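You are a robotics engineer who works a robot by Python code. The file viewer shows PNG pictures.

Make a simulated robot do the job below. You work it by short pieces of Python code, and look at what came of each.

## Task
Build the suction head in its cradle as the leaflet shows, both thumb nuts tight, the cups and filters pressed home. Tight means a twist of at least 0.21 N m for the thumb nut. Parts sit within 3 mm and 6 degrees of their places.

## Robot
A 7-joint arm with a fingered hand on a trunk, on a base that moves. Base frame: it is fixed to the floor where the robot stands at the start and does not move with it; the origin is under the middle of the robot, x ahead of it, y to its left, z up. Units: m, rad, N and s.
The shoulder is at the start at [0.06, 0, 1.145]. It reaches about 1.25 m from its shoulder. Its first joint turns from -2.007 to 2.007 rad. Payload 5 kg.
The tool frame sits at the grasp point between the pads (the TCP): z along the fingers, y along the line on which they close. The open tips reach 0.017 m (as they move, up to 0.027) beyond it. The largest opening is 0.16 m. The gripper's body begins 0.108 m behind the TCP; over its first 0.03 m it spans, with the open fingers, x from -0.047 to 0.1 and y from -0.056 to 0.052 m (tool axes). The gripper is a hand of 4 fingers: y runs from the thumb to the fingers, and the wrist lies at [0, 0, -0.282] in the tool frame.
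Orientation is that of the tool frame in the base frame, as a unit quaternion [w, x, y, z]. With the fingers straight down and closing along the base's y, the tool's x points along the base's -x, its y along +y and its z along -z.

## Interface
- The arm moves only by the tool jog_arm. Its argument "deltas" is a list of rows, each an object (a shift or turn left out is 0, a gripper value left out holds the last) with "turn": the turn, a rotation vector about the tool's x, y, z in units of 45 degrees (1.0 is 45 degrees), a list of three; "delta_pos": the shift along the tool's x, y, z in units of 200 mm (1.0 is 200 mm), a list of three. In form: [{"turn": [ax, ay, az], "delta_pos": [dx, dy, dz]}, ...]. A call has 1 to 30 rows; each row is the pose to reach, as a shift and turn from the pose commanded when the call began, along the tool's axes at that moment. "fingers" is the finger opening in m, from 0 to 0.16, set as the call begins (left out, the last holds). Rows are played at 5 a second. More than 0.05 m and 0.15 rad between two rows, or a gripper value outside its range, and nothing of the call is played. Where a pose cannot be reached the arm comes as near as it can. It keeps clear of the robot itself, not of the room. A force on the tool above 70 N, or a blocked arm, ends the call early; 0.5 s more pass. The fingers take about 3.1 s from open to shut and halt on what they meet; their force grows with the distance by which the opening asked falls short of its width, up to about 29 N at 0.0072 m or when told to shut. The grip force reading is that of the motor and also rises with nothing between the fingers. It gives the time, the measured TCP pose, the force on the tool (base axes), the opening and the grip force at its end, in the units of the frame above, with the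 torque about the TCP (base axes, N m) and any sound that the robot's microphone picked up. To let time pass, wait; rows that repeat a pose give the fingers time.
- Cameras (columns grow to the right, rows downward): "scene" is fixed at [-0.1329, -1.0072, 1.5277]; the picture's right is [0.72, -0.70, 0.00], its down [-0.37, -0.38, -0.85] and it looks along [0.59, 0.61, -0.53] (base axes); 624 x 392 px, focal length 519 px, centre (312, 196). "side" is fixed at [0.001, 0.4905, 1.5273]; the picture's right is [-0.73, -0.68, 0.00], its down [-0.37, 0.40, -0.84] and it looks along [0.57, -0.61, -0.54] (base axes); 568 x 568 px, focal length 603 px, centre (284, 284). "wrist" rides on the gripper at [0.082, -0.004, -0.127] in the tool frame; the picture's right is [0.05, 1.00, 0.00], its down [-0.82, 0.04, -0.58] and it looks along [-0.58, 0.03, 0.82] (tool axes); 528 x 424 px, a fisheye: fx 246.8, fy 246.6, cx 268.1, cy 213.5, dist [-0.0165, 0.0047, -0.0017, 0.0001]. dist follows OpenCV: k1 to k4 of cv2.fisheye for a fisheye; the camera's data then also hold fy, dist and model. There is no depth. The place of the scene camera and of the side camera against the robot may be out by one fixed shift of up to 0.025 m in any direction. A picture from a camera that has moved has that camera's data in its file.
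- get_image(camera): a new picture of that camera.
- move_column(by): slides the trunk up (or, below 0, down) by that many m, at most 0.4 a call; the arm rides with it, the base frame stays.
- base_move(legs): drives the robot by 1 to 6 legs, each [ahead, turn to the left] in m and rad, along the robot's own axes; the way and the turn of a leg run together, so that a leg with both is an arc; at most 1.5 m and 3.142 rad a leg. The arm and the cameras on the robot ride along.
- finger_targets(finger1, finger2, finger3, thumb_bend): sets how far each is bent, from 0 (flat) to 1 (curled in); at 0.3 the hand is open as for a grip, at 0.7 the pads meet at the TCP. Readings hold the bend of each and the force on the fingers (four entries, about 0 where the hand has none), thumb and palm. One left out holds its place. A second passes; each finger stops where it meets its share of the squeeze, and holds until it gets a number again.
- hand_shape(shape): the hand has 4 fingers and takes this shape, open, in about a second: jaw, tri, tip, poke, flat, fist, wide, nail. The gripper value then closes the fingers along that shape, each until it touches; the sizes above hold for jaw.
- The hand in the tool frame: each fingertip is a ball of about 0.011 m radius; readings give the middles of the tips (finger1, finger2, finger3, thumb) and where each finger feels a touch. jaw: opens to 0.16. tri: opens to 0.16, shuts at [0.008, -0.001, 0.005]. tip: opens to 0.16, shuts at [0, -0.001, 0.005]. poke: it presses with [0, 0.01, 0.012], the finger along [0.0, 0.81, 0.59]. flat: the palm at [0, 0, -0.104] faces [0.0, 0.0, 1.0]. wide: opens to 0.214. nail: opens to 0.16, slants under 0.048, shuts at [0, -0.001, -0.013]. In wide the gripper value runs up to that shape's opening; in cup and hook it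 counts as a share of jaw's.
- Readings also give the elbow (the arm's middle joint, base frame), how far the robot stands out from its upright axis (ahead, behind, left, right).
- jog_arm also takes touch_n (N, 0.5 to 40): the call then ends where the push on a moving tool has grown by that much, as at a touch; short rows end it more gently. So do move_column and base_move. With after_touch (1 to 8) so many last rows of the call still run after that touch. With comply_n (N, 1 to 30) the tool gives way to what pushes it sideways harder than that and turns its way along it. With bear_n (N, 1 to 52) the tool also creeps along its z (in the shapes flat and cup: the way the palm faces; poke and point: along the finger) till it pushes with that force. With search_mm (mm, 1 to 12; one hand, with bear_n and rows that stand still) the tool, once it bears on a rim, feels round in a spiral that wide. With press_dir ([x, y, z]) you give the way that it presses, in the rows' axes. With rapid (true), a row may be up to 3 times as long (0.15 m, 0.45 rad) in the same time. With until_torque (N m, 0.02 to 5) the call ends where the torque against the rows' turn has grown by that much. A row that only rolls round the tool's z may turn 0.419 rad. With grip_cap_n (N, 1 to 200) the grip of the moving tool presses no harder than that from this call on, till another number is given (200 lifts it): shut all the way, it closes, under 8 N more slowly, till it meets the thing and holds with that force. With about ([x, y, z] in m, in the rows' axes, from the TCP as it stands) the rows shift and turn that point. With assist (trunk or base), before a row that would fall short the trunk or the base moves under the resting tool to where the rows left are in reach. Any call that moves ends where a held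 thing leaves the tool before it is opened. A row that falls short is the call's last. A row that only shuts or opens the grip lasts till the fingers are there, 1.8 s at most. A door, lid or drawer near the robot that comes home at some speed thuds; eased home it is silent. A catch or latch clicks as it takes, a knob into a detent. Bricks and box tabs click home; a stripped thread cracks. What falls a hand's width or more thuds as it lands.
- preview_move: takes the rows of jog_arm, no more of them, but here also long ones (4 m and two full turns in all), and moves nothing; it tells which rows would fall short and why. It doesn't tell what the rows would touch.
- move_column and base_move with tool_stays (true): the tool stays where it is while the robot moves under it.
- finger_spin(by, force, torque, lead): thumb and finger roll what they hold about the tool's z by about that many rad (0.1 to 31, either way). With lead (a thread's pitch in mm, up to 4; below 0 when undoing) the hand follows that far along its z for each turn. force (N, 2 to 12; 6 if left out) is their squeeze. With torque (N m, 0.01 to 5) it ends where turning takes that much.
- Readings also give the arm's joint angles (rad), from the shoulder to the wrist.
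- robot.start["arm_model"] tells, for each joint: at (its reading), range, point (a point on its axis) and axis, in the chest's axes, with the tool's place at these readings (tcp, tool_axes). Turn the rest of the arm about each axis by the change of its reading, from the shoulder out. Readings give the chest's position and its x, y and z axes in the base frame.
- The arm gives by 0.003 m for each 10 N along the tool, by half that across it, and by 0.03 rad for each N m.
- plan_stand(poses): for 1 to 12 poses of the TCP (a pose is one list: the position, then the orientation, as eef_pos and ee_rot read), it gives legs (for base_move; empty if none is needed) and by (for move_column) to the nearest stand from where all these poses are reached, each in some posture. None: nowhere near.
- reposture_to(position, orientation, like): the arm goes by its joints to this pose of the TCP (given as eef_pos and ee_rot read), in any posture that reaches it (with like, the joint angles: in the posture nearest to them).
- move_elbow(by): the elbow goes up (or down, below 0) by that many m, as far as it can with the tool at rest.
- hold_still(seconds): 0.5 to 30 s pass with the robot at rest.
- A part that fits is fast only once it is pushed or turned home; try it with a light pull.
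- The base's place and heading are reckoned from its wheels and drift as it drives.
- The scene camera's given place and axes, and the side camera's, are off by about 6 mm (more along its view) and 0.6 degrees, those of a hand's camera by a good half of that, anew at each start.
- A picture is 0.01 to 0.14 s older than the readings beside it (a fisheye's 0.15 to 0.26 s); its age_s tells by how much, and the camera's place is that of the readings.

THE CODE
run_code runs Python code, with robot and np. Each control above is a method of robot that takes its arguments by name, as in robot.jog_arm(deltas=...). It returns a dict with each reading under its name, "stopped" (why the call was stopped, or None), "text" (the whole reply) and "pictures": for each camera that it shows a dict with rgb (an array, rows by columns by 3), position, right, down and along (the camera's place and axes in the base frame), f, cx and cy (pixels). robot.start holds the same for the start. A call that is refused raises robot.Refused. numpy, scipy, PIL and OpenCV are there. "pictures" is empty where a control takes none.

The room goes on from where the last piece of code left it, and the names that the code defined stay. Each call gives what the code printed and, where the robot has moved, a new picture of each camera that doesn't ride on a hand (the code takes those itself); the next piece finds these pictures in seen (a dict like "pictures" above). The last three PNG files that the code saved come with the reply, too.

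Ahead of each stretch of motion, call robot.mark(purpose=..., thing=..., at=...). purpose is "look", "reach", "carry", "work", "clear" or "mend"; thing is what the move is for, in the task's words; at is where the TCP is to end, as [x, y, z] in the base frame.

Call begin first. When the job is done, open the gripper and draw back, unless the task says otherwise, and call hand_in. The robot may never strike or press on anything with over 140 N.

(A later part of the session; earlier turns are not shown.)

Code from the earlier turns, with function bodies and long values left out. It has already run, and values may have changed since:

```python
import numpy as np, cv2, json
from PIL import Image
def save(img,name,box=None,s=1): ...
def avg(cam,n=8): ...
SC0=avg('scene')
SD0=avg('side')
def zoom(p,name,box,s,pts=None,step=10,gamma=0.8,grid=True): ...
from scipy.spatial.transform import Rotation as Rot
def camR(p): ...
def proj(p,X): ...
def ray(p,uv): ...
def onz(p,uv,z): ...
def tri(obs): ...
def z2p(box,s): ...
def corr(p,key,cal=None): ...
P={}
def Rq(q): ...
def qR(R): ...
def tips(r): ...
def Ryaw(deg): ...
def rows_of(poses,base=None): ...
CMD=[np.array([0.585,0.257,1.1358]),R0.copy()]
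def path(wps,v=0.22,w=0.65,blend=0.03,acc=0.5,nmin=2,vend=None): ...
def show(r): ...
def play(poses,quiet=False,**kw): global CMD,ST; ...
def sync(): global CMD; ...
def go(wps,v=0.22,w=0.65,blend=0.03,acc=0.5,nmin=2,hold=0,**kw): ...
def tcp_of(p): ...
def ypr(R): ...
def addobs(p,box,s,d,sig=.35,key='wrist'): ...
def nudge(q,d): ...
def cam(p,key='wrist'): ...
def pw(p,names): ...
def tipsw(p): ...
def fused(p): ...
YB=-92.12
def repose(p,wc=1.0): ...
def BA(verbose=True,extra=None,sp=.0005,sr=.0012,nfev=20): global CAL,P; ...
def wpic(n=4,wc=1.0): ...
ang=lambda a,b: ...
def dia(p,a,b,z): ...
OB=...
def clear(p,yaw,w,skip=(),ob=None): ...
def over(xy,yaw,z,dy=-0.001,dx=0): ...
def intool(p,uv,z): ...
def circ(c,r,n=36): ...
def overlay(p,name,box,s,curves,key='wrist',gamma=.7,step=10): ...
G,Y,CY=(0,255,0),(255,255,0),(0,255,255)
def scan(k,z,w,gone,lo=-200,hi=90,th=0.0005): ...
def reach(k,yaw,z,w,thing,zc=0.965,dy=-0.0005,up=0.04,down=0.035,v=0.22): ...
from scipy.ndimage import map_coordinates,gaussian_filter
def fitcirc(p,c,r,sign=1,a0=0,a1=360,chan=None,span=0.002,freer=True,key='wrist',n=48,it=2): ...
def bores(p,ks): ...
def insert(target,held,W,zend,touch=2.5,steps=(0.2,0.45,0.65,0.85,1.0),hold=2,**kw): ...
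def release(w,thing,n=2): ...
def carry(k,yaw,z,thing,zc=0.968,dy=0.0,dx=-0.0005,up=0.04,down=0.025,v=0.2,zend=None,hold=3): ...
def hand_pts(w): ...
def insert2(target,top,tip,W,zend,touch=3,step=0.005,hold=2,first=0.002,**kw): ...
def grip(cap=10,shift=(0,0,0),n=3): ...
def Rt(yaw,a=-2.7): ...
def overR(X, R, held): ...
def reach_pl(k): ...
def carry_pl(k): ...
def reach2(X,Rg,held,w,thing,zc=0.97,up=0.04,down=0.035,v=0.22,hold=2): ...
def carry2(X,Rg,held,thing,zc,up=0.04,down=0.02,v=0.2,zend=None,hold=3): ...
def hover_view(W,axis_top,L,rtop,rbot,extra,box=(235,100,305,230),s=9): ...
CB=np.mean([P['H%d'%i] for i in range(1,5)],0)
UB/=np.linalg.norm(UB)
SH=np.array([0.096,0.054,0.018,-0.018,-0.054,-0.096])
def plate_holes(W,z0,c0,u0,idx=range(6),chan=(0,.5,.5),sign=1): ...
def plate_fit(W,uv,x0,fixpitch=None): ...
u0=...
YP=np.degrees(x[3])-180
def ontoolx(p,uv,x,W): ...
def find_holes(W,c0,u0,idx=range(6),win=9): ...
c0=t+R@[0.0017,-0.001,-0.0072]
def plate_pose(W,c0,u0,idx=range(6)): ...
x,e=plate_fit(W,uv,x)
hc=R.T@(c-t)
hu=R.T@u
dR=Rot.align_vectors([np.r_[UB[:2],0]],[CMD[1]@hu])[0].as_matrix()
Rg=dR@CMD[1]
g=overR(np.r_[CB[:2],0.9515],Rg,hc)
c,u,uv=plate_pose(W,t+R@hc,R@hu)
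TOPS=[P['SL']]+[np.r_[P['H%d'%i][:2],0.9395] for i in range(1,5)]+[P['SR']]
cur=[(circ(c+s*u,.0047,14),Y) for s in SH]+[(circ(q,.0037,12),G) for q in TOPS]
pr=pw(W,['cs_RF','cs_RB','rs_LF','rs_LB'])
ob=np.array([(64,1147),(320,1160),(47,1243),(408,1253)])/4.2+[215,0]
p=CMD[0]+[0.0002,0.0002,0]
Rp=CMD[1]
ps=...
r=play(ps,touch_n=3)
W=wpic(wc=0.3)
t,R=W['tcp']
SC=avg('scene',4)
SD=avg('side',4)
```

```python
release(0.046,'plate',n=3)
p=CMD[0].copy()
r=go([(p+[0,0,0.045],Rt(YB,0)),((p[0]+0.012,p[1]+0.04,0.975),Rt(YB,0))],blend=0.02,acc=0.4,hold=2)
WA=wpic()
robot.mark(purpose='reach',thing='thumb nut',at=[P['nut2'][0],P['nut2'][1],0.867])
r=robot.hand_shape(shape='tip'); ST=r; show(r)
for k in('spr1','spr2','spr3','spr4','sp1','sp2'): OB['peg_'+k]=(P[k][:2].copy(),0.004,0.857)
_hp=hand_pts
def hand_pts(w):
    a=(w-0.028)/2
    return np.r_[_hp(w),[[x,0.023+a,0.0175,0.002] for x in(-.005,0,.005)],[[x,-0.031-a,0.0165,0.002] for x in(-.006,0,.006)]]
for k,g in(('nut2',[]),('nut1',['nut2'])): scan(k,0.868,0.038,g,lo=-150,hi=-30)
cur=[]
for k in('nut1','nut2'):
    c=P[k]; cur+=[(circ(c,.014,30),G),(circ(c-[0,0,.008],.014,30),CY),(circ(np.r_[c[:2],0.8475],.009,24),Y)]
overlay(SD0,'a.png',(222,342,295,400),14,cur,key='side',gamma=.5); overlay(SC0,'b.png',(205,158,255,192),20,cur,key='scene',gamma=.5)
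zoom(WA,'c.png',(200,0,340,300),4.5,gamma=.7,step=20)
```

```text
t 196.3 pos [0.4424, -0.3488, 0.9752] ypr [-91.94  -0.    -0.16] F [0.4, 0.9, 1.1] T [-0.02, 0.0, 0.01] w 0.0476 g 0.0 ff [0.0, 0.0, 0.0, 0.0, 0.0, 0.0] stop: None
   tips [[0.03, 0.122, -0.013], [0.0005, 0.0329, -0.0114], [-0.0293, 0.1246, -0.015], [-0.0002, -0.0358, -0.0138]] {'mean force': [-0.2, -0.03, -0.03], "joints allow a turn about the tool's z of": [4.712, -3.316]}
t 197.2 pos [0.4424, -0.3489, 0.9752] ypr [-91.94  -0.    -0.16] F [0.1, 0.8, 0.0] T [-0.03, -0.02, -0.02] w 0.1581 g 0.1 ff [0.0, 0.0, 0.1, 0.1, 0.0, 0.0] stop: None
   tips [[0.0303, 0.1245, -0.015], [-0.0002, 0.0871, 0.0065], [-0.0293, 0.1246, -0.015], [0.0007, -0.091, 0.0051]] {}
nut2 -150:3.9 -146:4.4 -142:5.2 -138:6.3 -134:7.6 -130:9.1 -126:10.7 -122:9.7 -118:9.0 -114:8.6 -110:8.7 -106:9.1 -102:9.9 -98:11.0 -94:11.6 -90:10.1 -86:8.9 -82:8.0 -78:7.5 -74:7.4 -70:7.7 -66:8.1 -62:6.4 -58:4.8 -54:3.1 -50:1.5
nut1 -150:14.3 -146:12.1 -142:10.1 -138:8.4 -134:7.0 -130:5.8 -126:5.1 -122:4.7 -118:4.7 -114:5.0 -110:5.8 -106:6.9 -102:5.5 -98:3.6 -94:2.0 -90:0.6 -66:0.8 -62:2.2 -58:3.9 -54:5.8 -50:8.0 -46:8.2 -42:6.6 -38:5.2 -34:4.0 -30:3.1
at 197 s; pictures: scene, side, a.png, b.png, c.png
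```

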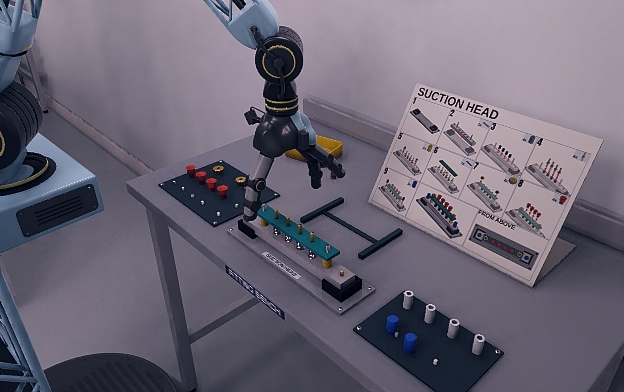

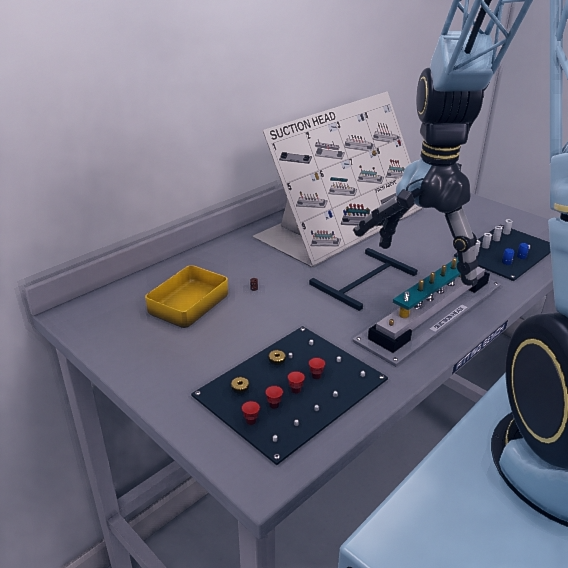

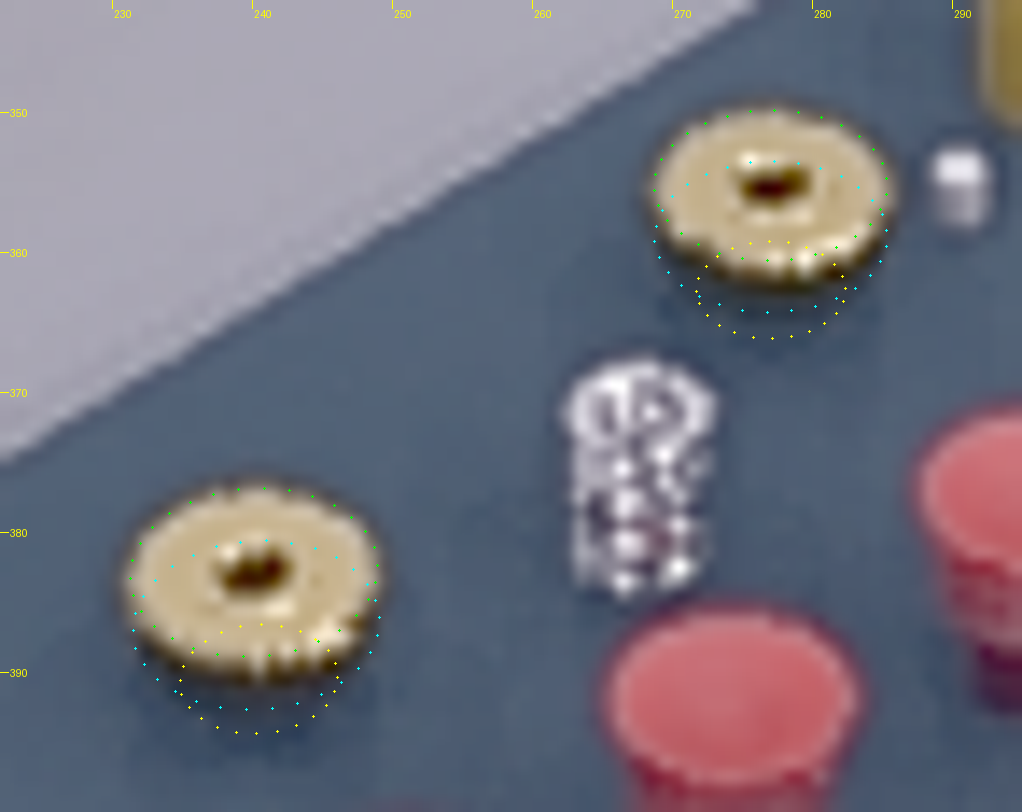

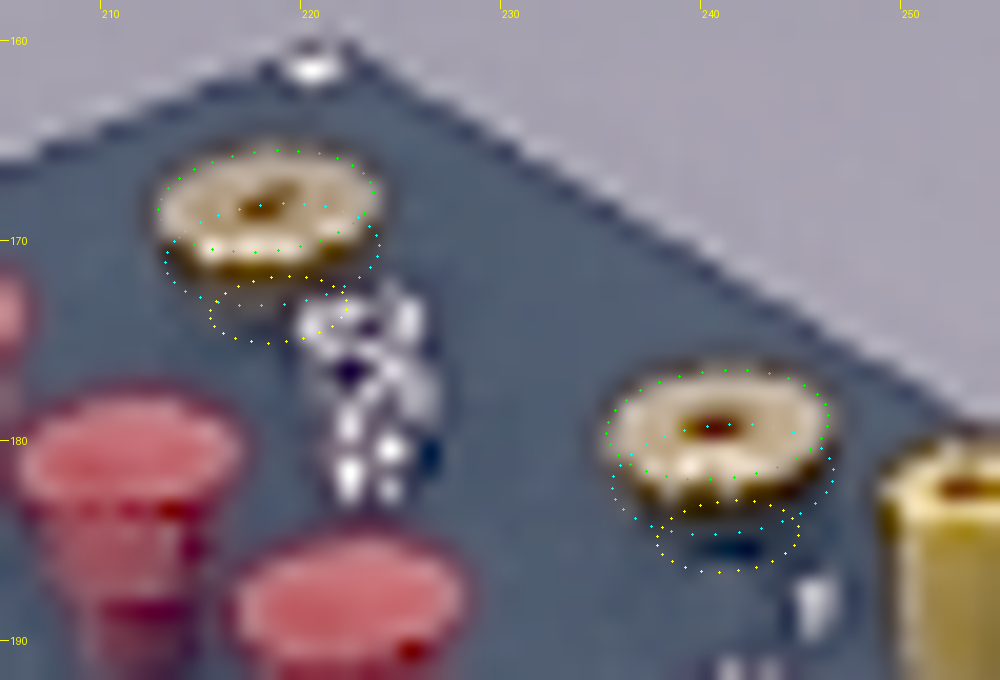

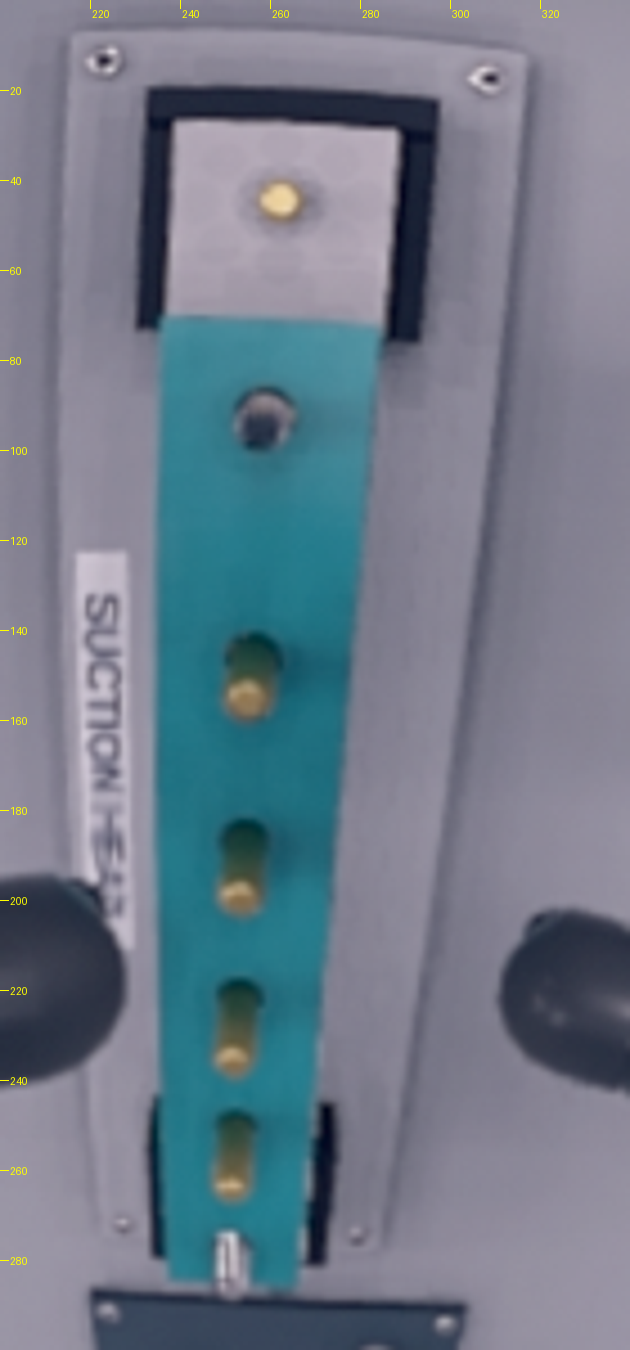

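```python
Rg=Rt(YB,-2.0); g=overR(P['nut2'],Rg,[0,-0.0008,0.0035]); p=CMD[0].copy()
robot.mark(purpose='reach',thing='thumb nut',at=g.tolist())
r=go([((p[0]+0.03,p[1]+0.08,0.978),Rg),((g[0]-0.008,g[1]-0.025,0.965),Rg),(np.r_[g[:2],0.93],Rg),(g,Rg)],v=0.13,acc=0.25,blend=0.03,hold=3,fingers=0.038)
W=wpic(); t,R=W['tcp']; print('offset in tool',R.T@(P['nut2']-t))
c=P['nut2']
overlay(W,'a.png',(200,140,340,260),8,[(circ(c,.014,30),G),(circ(c-[0,0,.008],.014,30),CY),(circ(np.r_[c[:2],0.8475],.009,24),Y)],gamma=.5)
```

```text
t 201.4 pos [0.5403, -0.0726, 0.8664] ypr [-92.28  -0.36   2.03] F [0.3, 1.8, 0.0] T [0.0, -0.05, 0.0] w 0.0392 g 0.1 ff [0.0, 0.0, 0.0, 0.1, 0.0, 0.0] stop: None
   tips [[0.0299, 0.1245, -0.0156], [0.0, 0.0284, 0.0051], [-0.0306, 0.1252, -0.0152], [-0.0002, -0.0316, 0.0049]] {'mean force': [-0.05, 0.05, -0.14], "joints allow a turn about the tool's z of": [4.189, -4.014]}
offset in tool [ 0.0005 -0.0015  0.003 ]
at 201 s; pictures: scene, side, a.png
```

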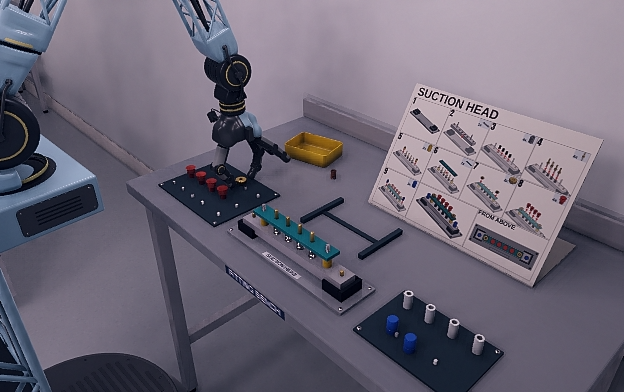

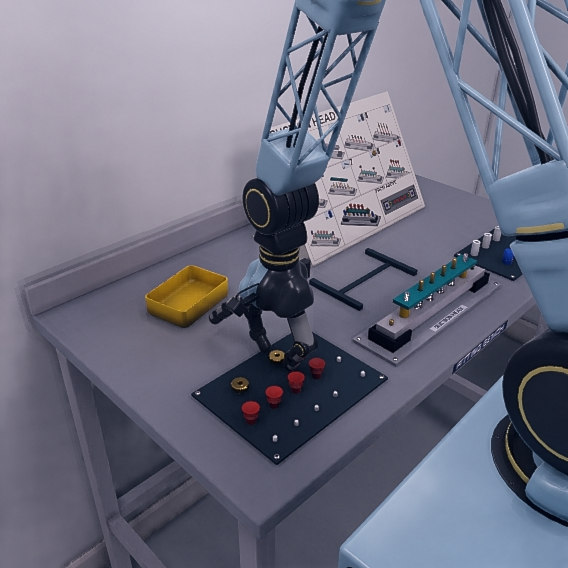

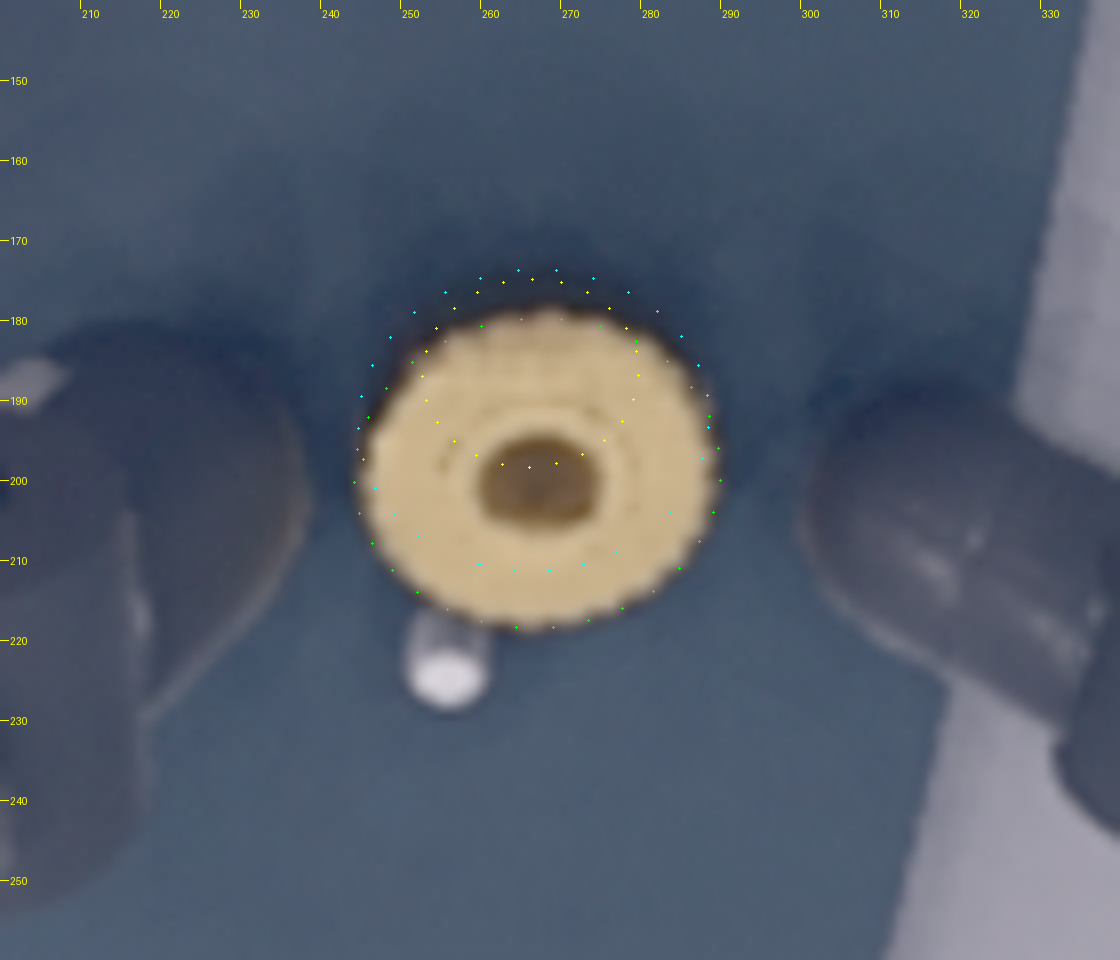

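```python
print(P)
W=wpic(3)
zoom(W,'a.png',(168,110,368,290),4)
Image.fromarray(W['rgb']).resize((1056,848)).save('b.png')
```

```text
{'cs_LB': array([ 0.4763, -0.2175,  0.8507]), 'cs_LF': array([ 0.3962, -0.215 ,  0.8507]), 'cs_RF': array([ 0.3834, -0.5545,  0.8508]), 'cup1': array([0.473 , 0.0523, 0.8764]), 'cup2': array([0.4713, 0.0045, 0.8765]), 'cup3': array([ 0.4695, -0.0436,  0.8764]), 'cup4': array([ 0.4677, -0.0913,  0.8765]), 'fi1': array([ 0.4074, -0.6523,  0.8781]), 'fi2': array([ 0.3955, -0.6976,  0.878 ]), 'h1': array([ 0.633 , -0.3394,  0.8767]), 'h2': array([ 0.6317, -0.3755,  0.8767]), 'h3': array([ 0.6303, -0.4114,  0.8767]), 'h4': array([ 0.6289, -0.4474,  0.8767]), 'kL_LB': array([ 0.4638, -0.228 ,  0.8731]), 'kL_LF': array([ 0.409 , -0.2263,  0.8731]), 'kR_RB': array([ 0.4518, -0.5462,  0.8731]), 'kR_RF': array([ 0.3963, -0.5428,  0.8732]), 'ls_LB': array([0.5773, 0.0688, 0.8488]), 'ls_LF': array([0.3971, 0.0753, 0.8488]), 'ls_RB': array([ 0.5683, -0.1712,  0.8488]), 'ls_RF': array([ 0.3882, -0.1649,  0.8488]), 'mLB': array([ 0.6566, -0.2449,  0.8767]), 'mLF': array([ 0.6172, -0.2436,  0.8766]), 'mRB': array([ 0.6457, -0.5441,  0.8766]), 'mRF': array([ 0.605 , -0.5423,  0.8766]), 'nipL': array([ 0.636 , -0.2592,  0.8848]), 'nipR': array([ 0.6257, -0.5267,  0.8848]), 'nut1': array([0.5336, 0.0173, 0.8639]), 'nut2': array([ 0.5383, -0.0721,  0.8639]), 'pcLB': array([ 0.6056, -0.6507,  0.85  ]), 'pcLF': array([ 0.5728, -0.6501,  0.85  ]), 'pcRB': array([ 0.6032, -0.8743,  0.85  ]), 'pcRF': array([ 0.5698, -0.8728,  0.85  ]), 'ph1': array([ 0.5884, -0.6662,  0.8501]), 'ph2': array([ 0.5883, -0.7082,  0.8501]), 'ph3': array([ 0.5876, -0.744 ,  0.8501]), 'ph4': array([ 0.5875, -0.7801,  0.8501]), 'ph5': array([ 0.5869, -0.8164,  0.8501]), 'ph6': array([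 0.5866, -0.8581,  0.8501]), 'pl1': array([ 0.4759, -0.6361,  0.9183]), 'pl2': array([ 0.4743, -0.6837,  0.9184]), 'pl3': array([ 0.4724, -0.7315,  0.9184]), 'pl4': array([ 0.4706, -0.779 ,  0.9184]), 'rs_LF': array([ 0.3727, -0.6082,  0.8488]), 'sp1': array([0.4219, 0.0257, 0.8756]), 'sp2': array([ 0.5386, -0.1232,  0.8756]), 'spr1': array([ 0.4183, -0.0349,  0.8705]), 'spr2': array([ 0.4231, -0.1026,  0.8705]), 'spr3': array([ 0.5162, -0.0275,  0.8704]), 'spr4': array([ 0.4918, -0.1358,  0.8705]), 'studLbase': array([ 0.6353, -0.2986,  0.8767]), 'studLtop': array([ 0.6346, -0.2977,  0.9256]), 'studRbase': array([ 0.6277, -0.49  ,  0.8767]), 'studRtop': array([ 0.6271, -0.4887,  0.9256]), 'f0_0': array([0.5545, 0.3478, 1.1293]), 'f0_1': array([0.5848, 0.348 , 1.1299]), 'f0_2': array([0.6152, 0.3482, 1.1303]), 'f2_0': array([ 0.6747, -0.3622,  0.9593]), 'f2_1': array([ 0.6737, -0.3926,  0.959 ]), 'f2_2': array([ 0.6726, -0.423 ,  0.9596]), 'b5LF': array([ 0.4155, -0.2364,  0.899 ]), 'b5RF': array([ 0.4047, -0.5358,  0.9025]), 'b5h1': array([ 0.432 , -0.3319,  0.9006]), 'b5h2': array([ 0.4306, -0.368 ,  0.9004]), 'b5h3': array([ 0.4294, -0.4035,  0.9008]), 'b5h4': array([ 0.4279, -0.4392,  0.9014]), 'b5nL': array([ 0.435 , -0.2521,  0.9081]), 'cs_RB': array([ 0.4638, -0.5572,  0.8507]), 'rs_LB': array([ 0.5007, -0.6127,  0.8488]), 'H1': array([ 0.4316, -0.332 ,  0.8842]), 'H2': array([ 0.4303, -0.368 ,  0.8842]), 'H3': array([ 0.4289, -0.4038,  0.8842]), 'H4': array([ 0.4274, -0.4398,  0.8842]), 'MLB': array([ 0.4558, -0.2366,  0.8841]), 'MLF': array([ 0.4146, -0.235 ,  0.8842]), 'MRB': array([ 0.4447, -0.5365,  0.8841]), 'MRF': array([ 0.4041, -0.5353,  0.8842]), 'NL': array([ 0.4346, -0.2522,  0.8925]), 'SLb': array([ 0.4331, -0.2901,  0.8842]), 'SLt': array([ 0.4334, -0.2904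,  0.9323]), 'SRb': array([ 0.4261, -0.4825,  0.8842]), 'SRt': array([ 0.427 , -0.4806,  0.9323]), 'NR': array([ 0.4248, -0.5198,  0.8924]), 'SR': array([ 0.4258, -0.4818,  0.9323]), 'SL': array([ 0.4333, -0.29  ,  0.9323])}
at 201 s; pictures: a.png, b.png
```

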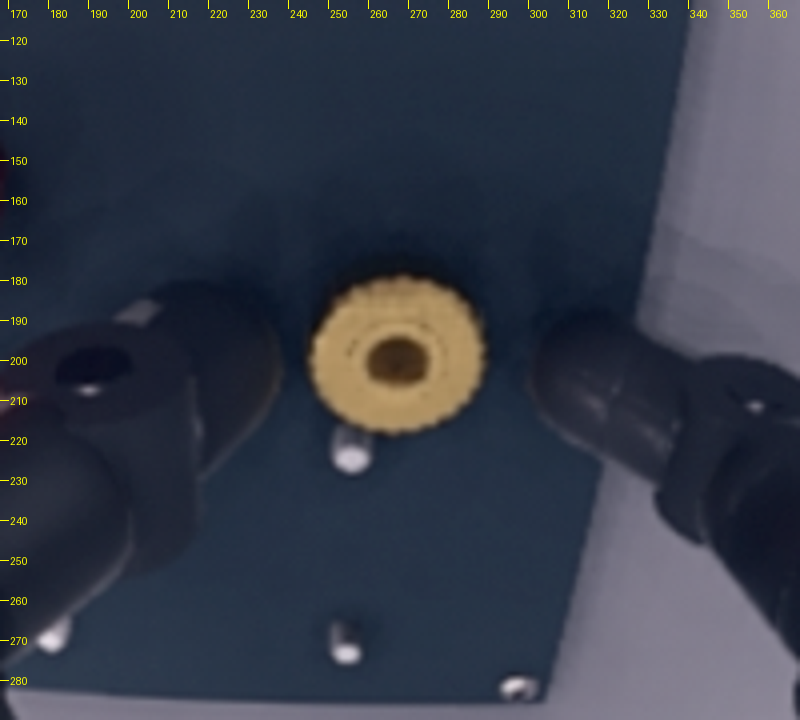

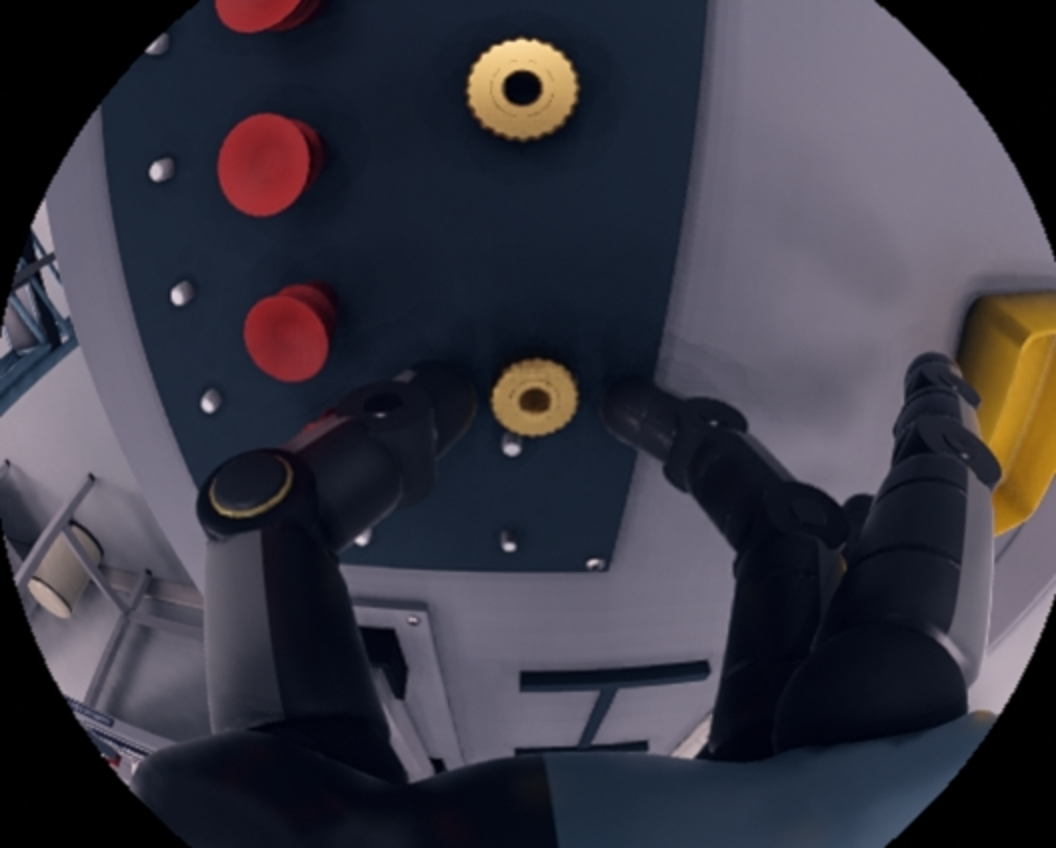

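```python
r=grip(10)
W=wpic(3)
zoom(W,'a.png',(208,150,328,250),7)
t,R=W['tcp']; print(t)
c,rr,e=fitcirc(W,P['nut2'],0.0045,sign=1,span=0.0015); print(c,rr,e,R.T@(c-t))
c,rr,e=fitcirc(W,P['nut2'],0.014,sign=-1,span=0.0015); print(c,rr,e,R.T@(c-t))
```

```text
t 203.6 pos [0.5403, -0.0725, 0.8663] ypr [-92.28  -0.36   2.03] F [1.3, 0.0, -1.5] T [-0.01, -0.01, -0.02] w 0.0232 g 9.9 ff [0.0, 8.8, 0.0, 0.0, 8.7, 0.1] stop: None
   tips [[0.03, 0.1003, 0.0021], [-0.0003, 0.021, 0.0052], [-0.0295, 0.0989, 0.0023], [-0.0001, -0.024, 0.0042]] {'mean force': [-0.12, 0.0, 0.11], 'touch': [None, [-0.0006, 0.0126, 0.0058], None, [0.0004, -0.0136, 0.0043]], "joints allow a turn about the tool's z of": [4.189, -4.014]}
[ 0.5397 -0.0726  0.8669]
[ 0.54   -0.0726  0.8639] 0.004810044419923901 8.642831994383017e-05 [0.     0.0001 0.003 ]
[ 0.5392 -0.0718  0.8639] 0.013421423492869114 0.0005162338354803988 [ 0.0008 -0.0006  0.0029]
at 204 s; pictures: scene, side, a.png
```

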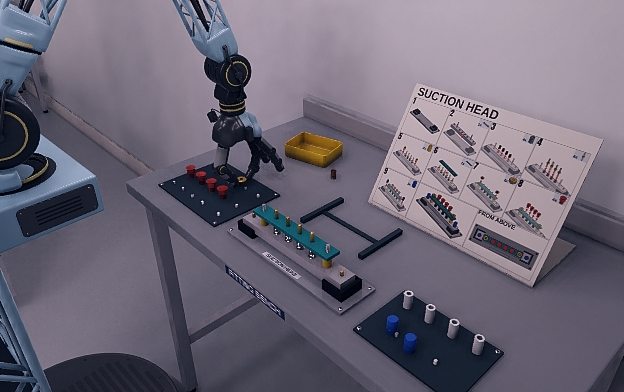

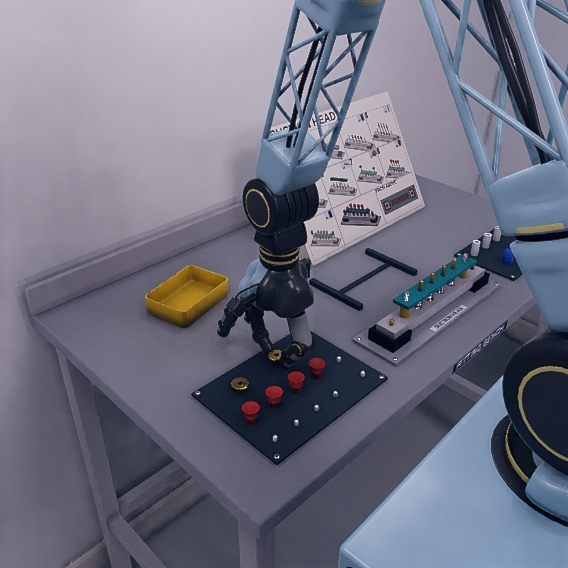

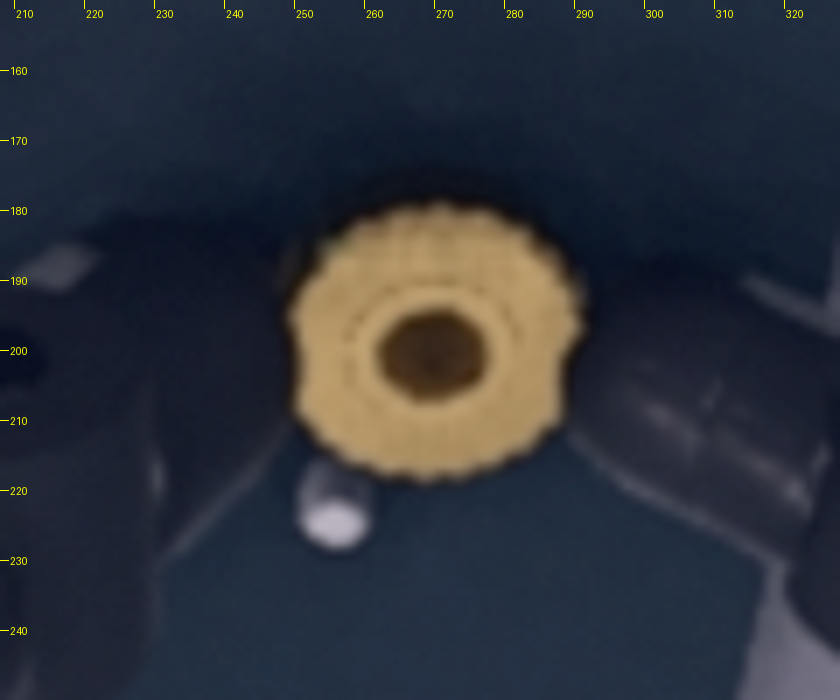

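```python
OB.pop('nut2',None); OB['peg_nut2']=(P['nut2'][:2].copy(),0.004,0.857)
Rg=Rt(YB,-2.0); NTOP=np.array([0,0.0001,0.003]); NBOT=NTOP+Rg.T@np.array([0,0,-0.0164])
print(NBOT)
r=carry2(P['SR']+[0,0,0.012],Rg,NBOT,'thumb nut',zc=0.985,zend=0.951)
W=wpic(4)
hover_view(W,NTOP,0.0164,0.014,0.007,[(circ(P['SR'],0.004),G),(circ(P['H4']*[1,1,0]+[0,0,0.9395],0.00375),G)],box=(230,130,310,230),s=9)
```

```text
[ 0.     -0.0005  0.0194]
t 207.8 pos [0.4256, -0.4817, 0.9624] ypr [-92.35  -0.12   1.95] F [-0.2, 1.0, -0.4] T [-0.02, -0.02, 0.02] w 0.0232 g 9.8 ff [0.0, 8.5, 0.0, 0.1, 8.5, 0.0] stop: None
   tips [[0.03, 0.094, 0.0045], [-0.0003, 0.021, 0.0052], [-0.0296, 0.0933, 0.0041], [-0.0001, -0.024, 0.0042]] {'mean force': [0.24, 0.23, -0.55], 'touch': [None, [-0.0003, 0.0127, 0.0056], None, [-0.0004, -0.0138, 0.0039]], "joints allow a turn about the tool's z of": [4.887, -2.967]}
tcp [ 0.4256 -0.4818  0.9633]
axis in tool [0.     0.0001 0.003 ] [[269.8634 200.9452]]
axis in tool [ 0.     -0.0004  0.0194] [[268.8059 187.8715]]
at 208 s; pictures: scene, side, a.png, b.png, c.png
```

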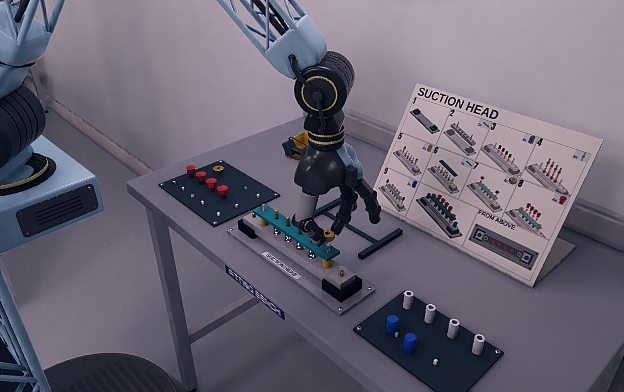

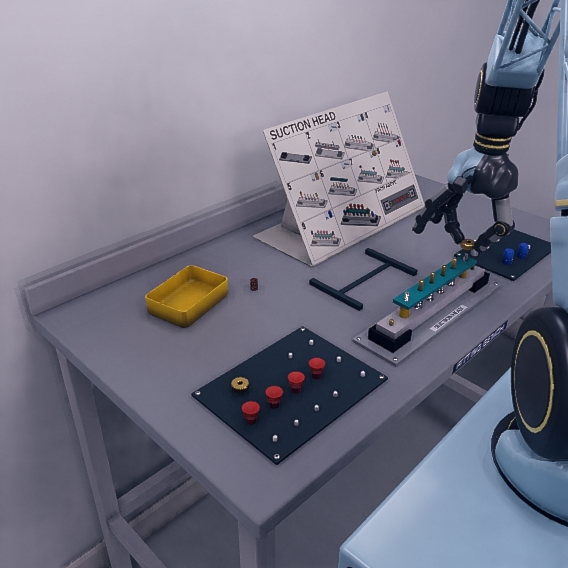

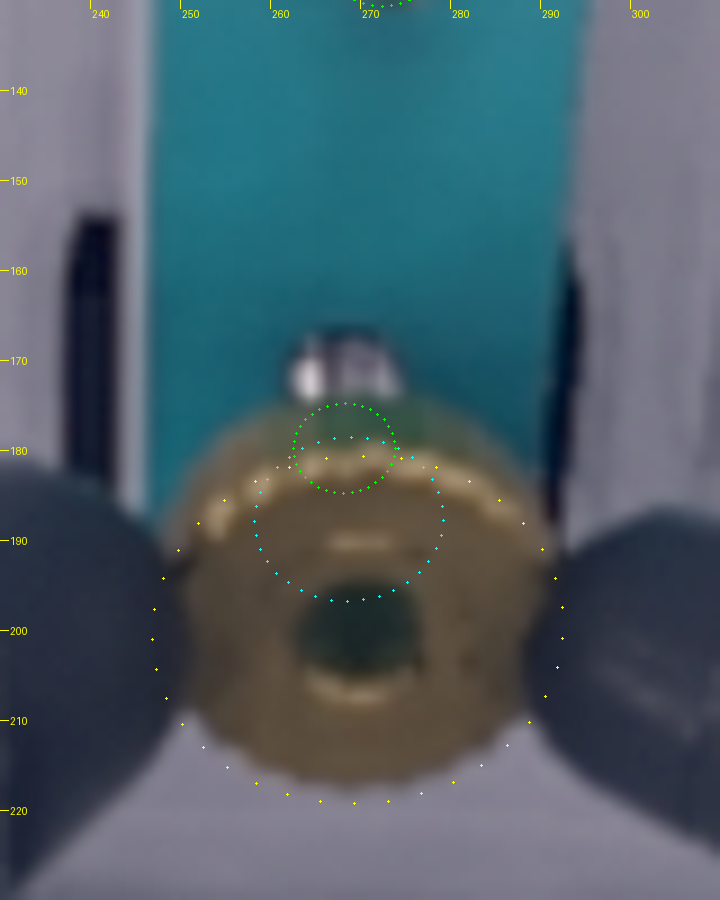

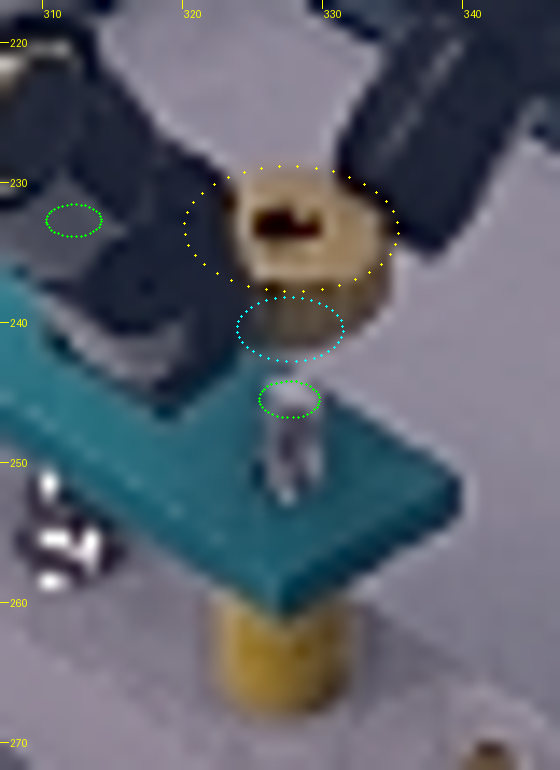

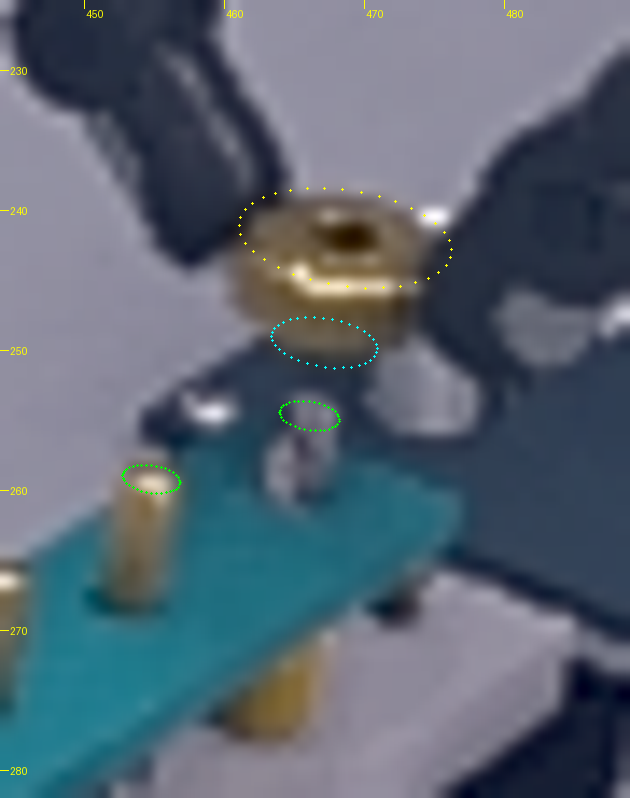

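```python
c,rr,e=fitcirc(W,W['tcp'][0]+W['tcp'][1]@NTOP,0.0045,sign=1,span=0.0012); t,R=W['tcp']; print(c,rr,e,R.T@(c-t))
top=NTOP+[0.0002,-0.0001,0]; bot=NBOT+[0.0002,-0.0001,0]
r=insert2(P['SR']+[0.0002,0,0],top,bot,W,zend=0.943,touch=2.5,step=0.003,hold=2)
W=wpic(4)
hover_view(W,top,0.0164,0.014,0.007,[(circ(P['SR'],0.004),G)],box=(230,130,310,230),s=9)
```

```text
[ 0.4259 -0.4813  0.9603] 0.004217683436511643 0.00011621635844983627 [0.0006 0.0003 0.003 ]
corr mm [ 0.36 -0.19] tilt deg [ 0.1 -0.1  0. ] dz 0.0203
t 210.2 pos [0.4268, -0.4831, 0.9435] ypr [-92.35  -0.12   1.95] F [0.2, -1.0, -0.2] T [0.02, -0.01, 0.0] w 0.0233 g 10.0 ff [0.0, 9.1, 0.0, 0.0, 8.7, 0.1] stop: stopped in row 10: the force on the tool changed by as much as was asked; the commanded pose now lies on the row's line, as far along as the tool got
   tips [[0.03, 0.094, 0.0045], [-0.0003, 0.021, 0.0052], [-0.0296, 0.0933, 0.0041], [-0.0001, -0.024, 0.0042]] {'mean force': [1.15, -1.46, -0.63], 'touch': [None, [0.0, 0.0124, 0.0047], None, [-0.0003, -0.0148, 0.0053]], "joints allow a turn about the tool's z of": [4.887, -2.967], 'stopped in row 10': "the force on the tool changed by as much as was asked; the commanded pose now lies on the row's line, as far along as the tool got"}
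tcp [ 0.4256 -0.4823  0.9435]
axis in tool [0.0002 0.     0.003 ] [[269.7211 200.6607]]
axis in tool [ 0.0002 -0.0005  0.0194] [[268.6794 187.5935]]
at 210 s; pictures: scene, side, a.png, b.png, c.png
```

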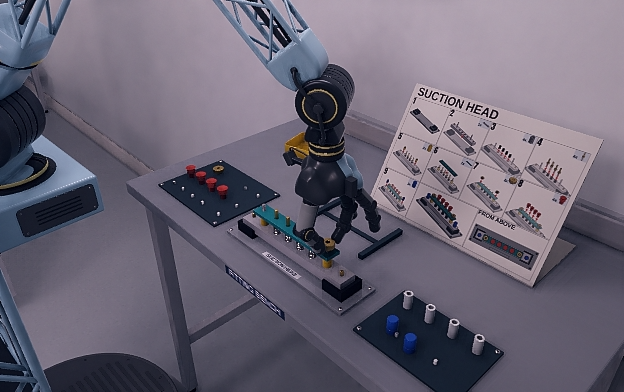

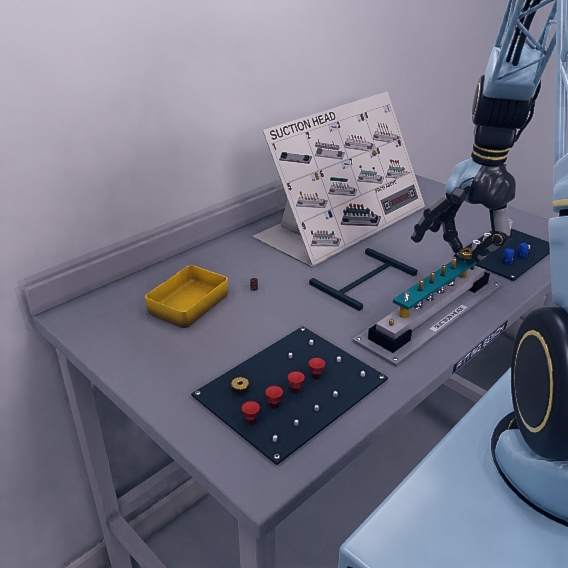

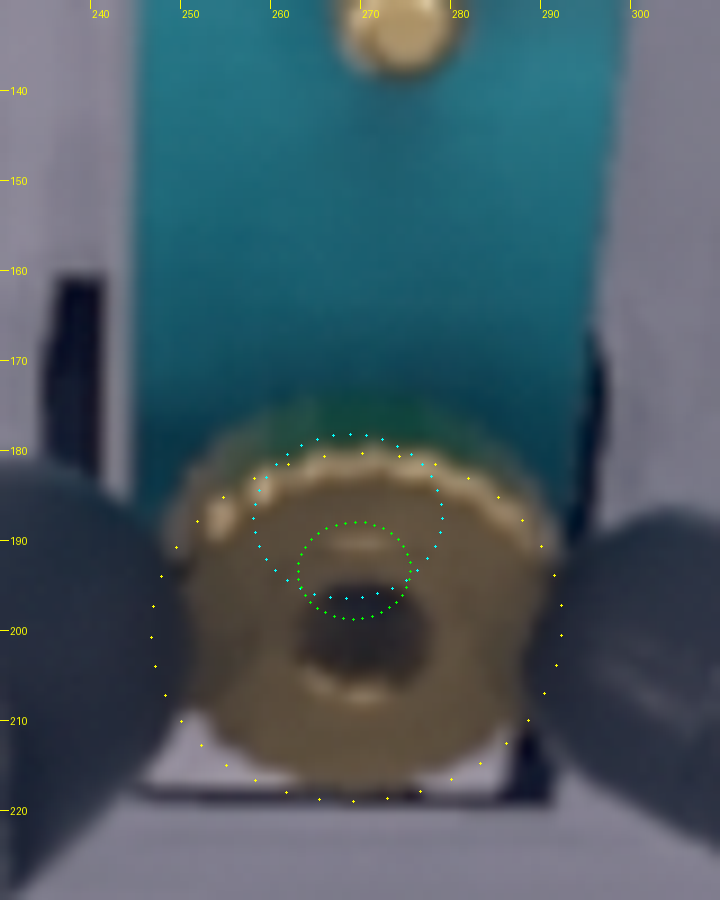

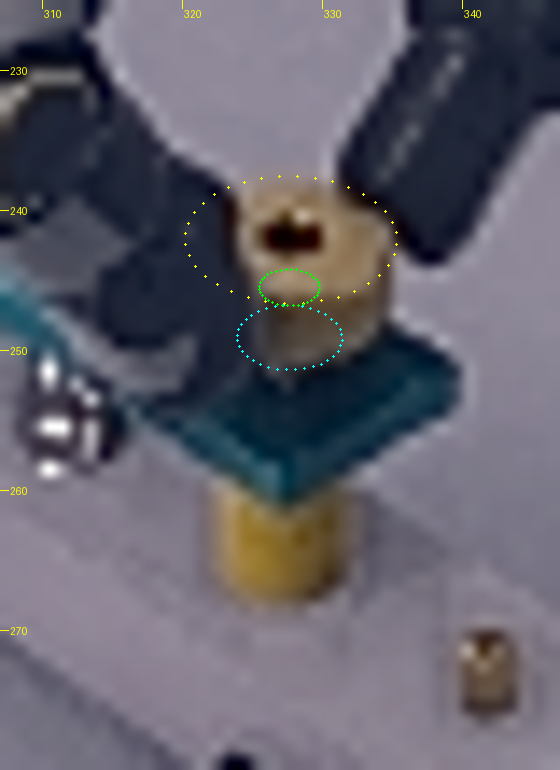

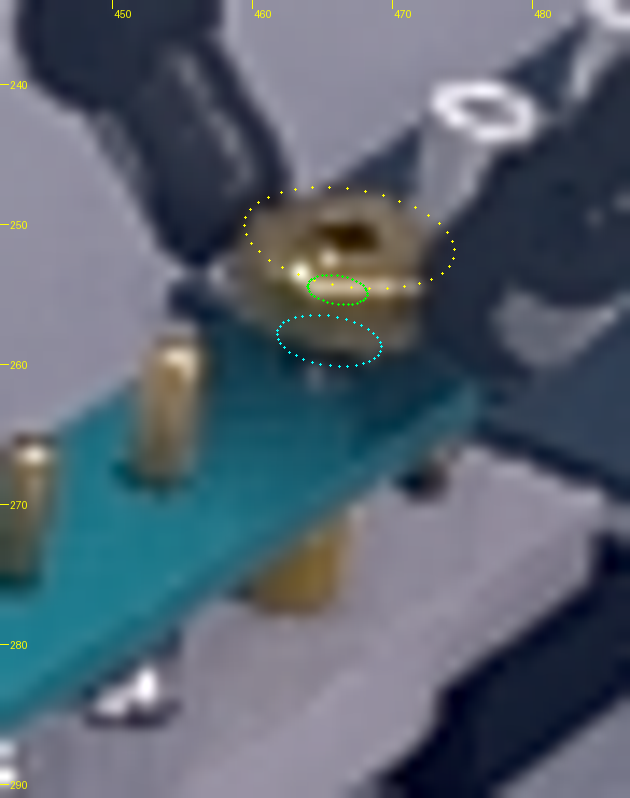

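```python
robot.mark(purpose='work',thing='thumb nut',at=[0.4268,-0.4831,0.939])
p=CMD[0]+[0.0002,-0.0002,0]
ps=[(p-[0,0,d],CMD[1]) for d in (0.001,0.002,0.003,0.004,0.005)]
r=play(ps+[ps[-1]]*2,touch_n=3)
print(r['text'])
W=wpic(4)
hover_view(W,top,0.0164,0.014,0.007,[(circ(P['SR'],0.004),G)],box=(230,130,310,230),s=9)
```

```text
t 211.6 pos [0.4269, -0.4832, 0.9432] ypr [-92.35  -0.12   1.95] F [-0.1, -0.3, 0.4] T [0.02, -0.03, -0.03] w 0.0234 g 10.1 ff [0.0, 9.3, 0.0, 0.0, 9.6, 0.0] stop: stopped in row 4: the force on the tool changed by as much as was asked; the commanded pose now lies on the row's line, as far along as the tool got
   tips [[0.03, 0.094, 0.0045], [-0.0003, 0.021, 0.0052], [-0.0296, 0.0933, 0.0041], [-0.0001, -0.024, 0.0042]] {'touch': [None, [-0.0009, 0.013, 0.0065], None, [-0.0004, -0.0139, 0.0039]], "joints allow a turn about the tool's z of": [4.887, -2.967], 'stopped in row 4': "the force on the tool changed by as much as was asked; the commanded pose now lies on the row's line, as far along as the tool got"}
t: 211.6
eef_pos: [0.4269, -0.4832, 0.9432]
ee_rot: [0.013, 0.721, 0.692, 0.011]
contact_force: [-0.1, -0.3, 0.4]
torque: [0.02, -0.03, -0.03]
gripper_width: 0.0234
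gripper_force: 10.1
shape: tip
bend: [0.27, 0.65, 0.28, 0.64]
finger forces: [0.0, 9.3, 0.0, 0.0, 9.6, 0.0]
fingertips: [[0.03, 0.094, 0.0045], [-0.0003, 0.021, 0.0052], [-0.0296, 0.0933, 0.0041], [-0.0001, -0.024, 0.0042]]
touch: [-, [-0.0009, 0.013, 0.0065], -, [-0.0004, -0.0139, 0.0039]]
joint angles: [0.864, 0.51, -0.086, 1.967, 0.11, 0.648, -0.986]
elbow: [0.2386, -0.2169, 1.5574]
joints allow a turn about the tool's z of: [4.887, -2.967]
trunk travel left (down, up): [-0.5, 0.49]
robot x, y, heading: [-0.0015, 0.0008, -0.001]
stands out: [0.535, 0.31, 0.35, 0.551]
chest position: [0.0006, -0.0005, 1.1445]
chest axes: [[1.0, 0.0, 0.0], [0.0, 1.0, 0.0001], [0.0, -0.0001, 1.0]]
stopped in row 4: the force on the tool changed by as much as was asked; the commanded pose now lies on the row's line, as far along as the tool got
tcp [ 0.4258 -0.4829  0.9431]
axis in tool [ 0.0002 -0.      0.003 ] [[269.7211 200.6607]]
axis in tool [ 0.0002 -0.0005  0.0194] [[268.6803 187.595 ]]
at 212 s; pictures: scene, side, a.png, b.png, c.png
```

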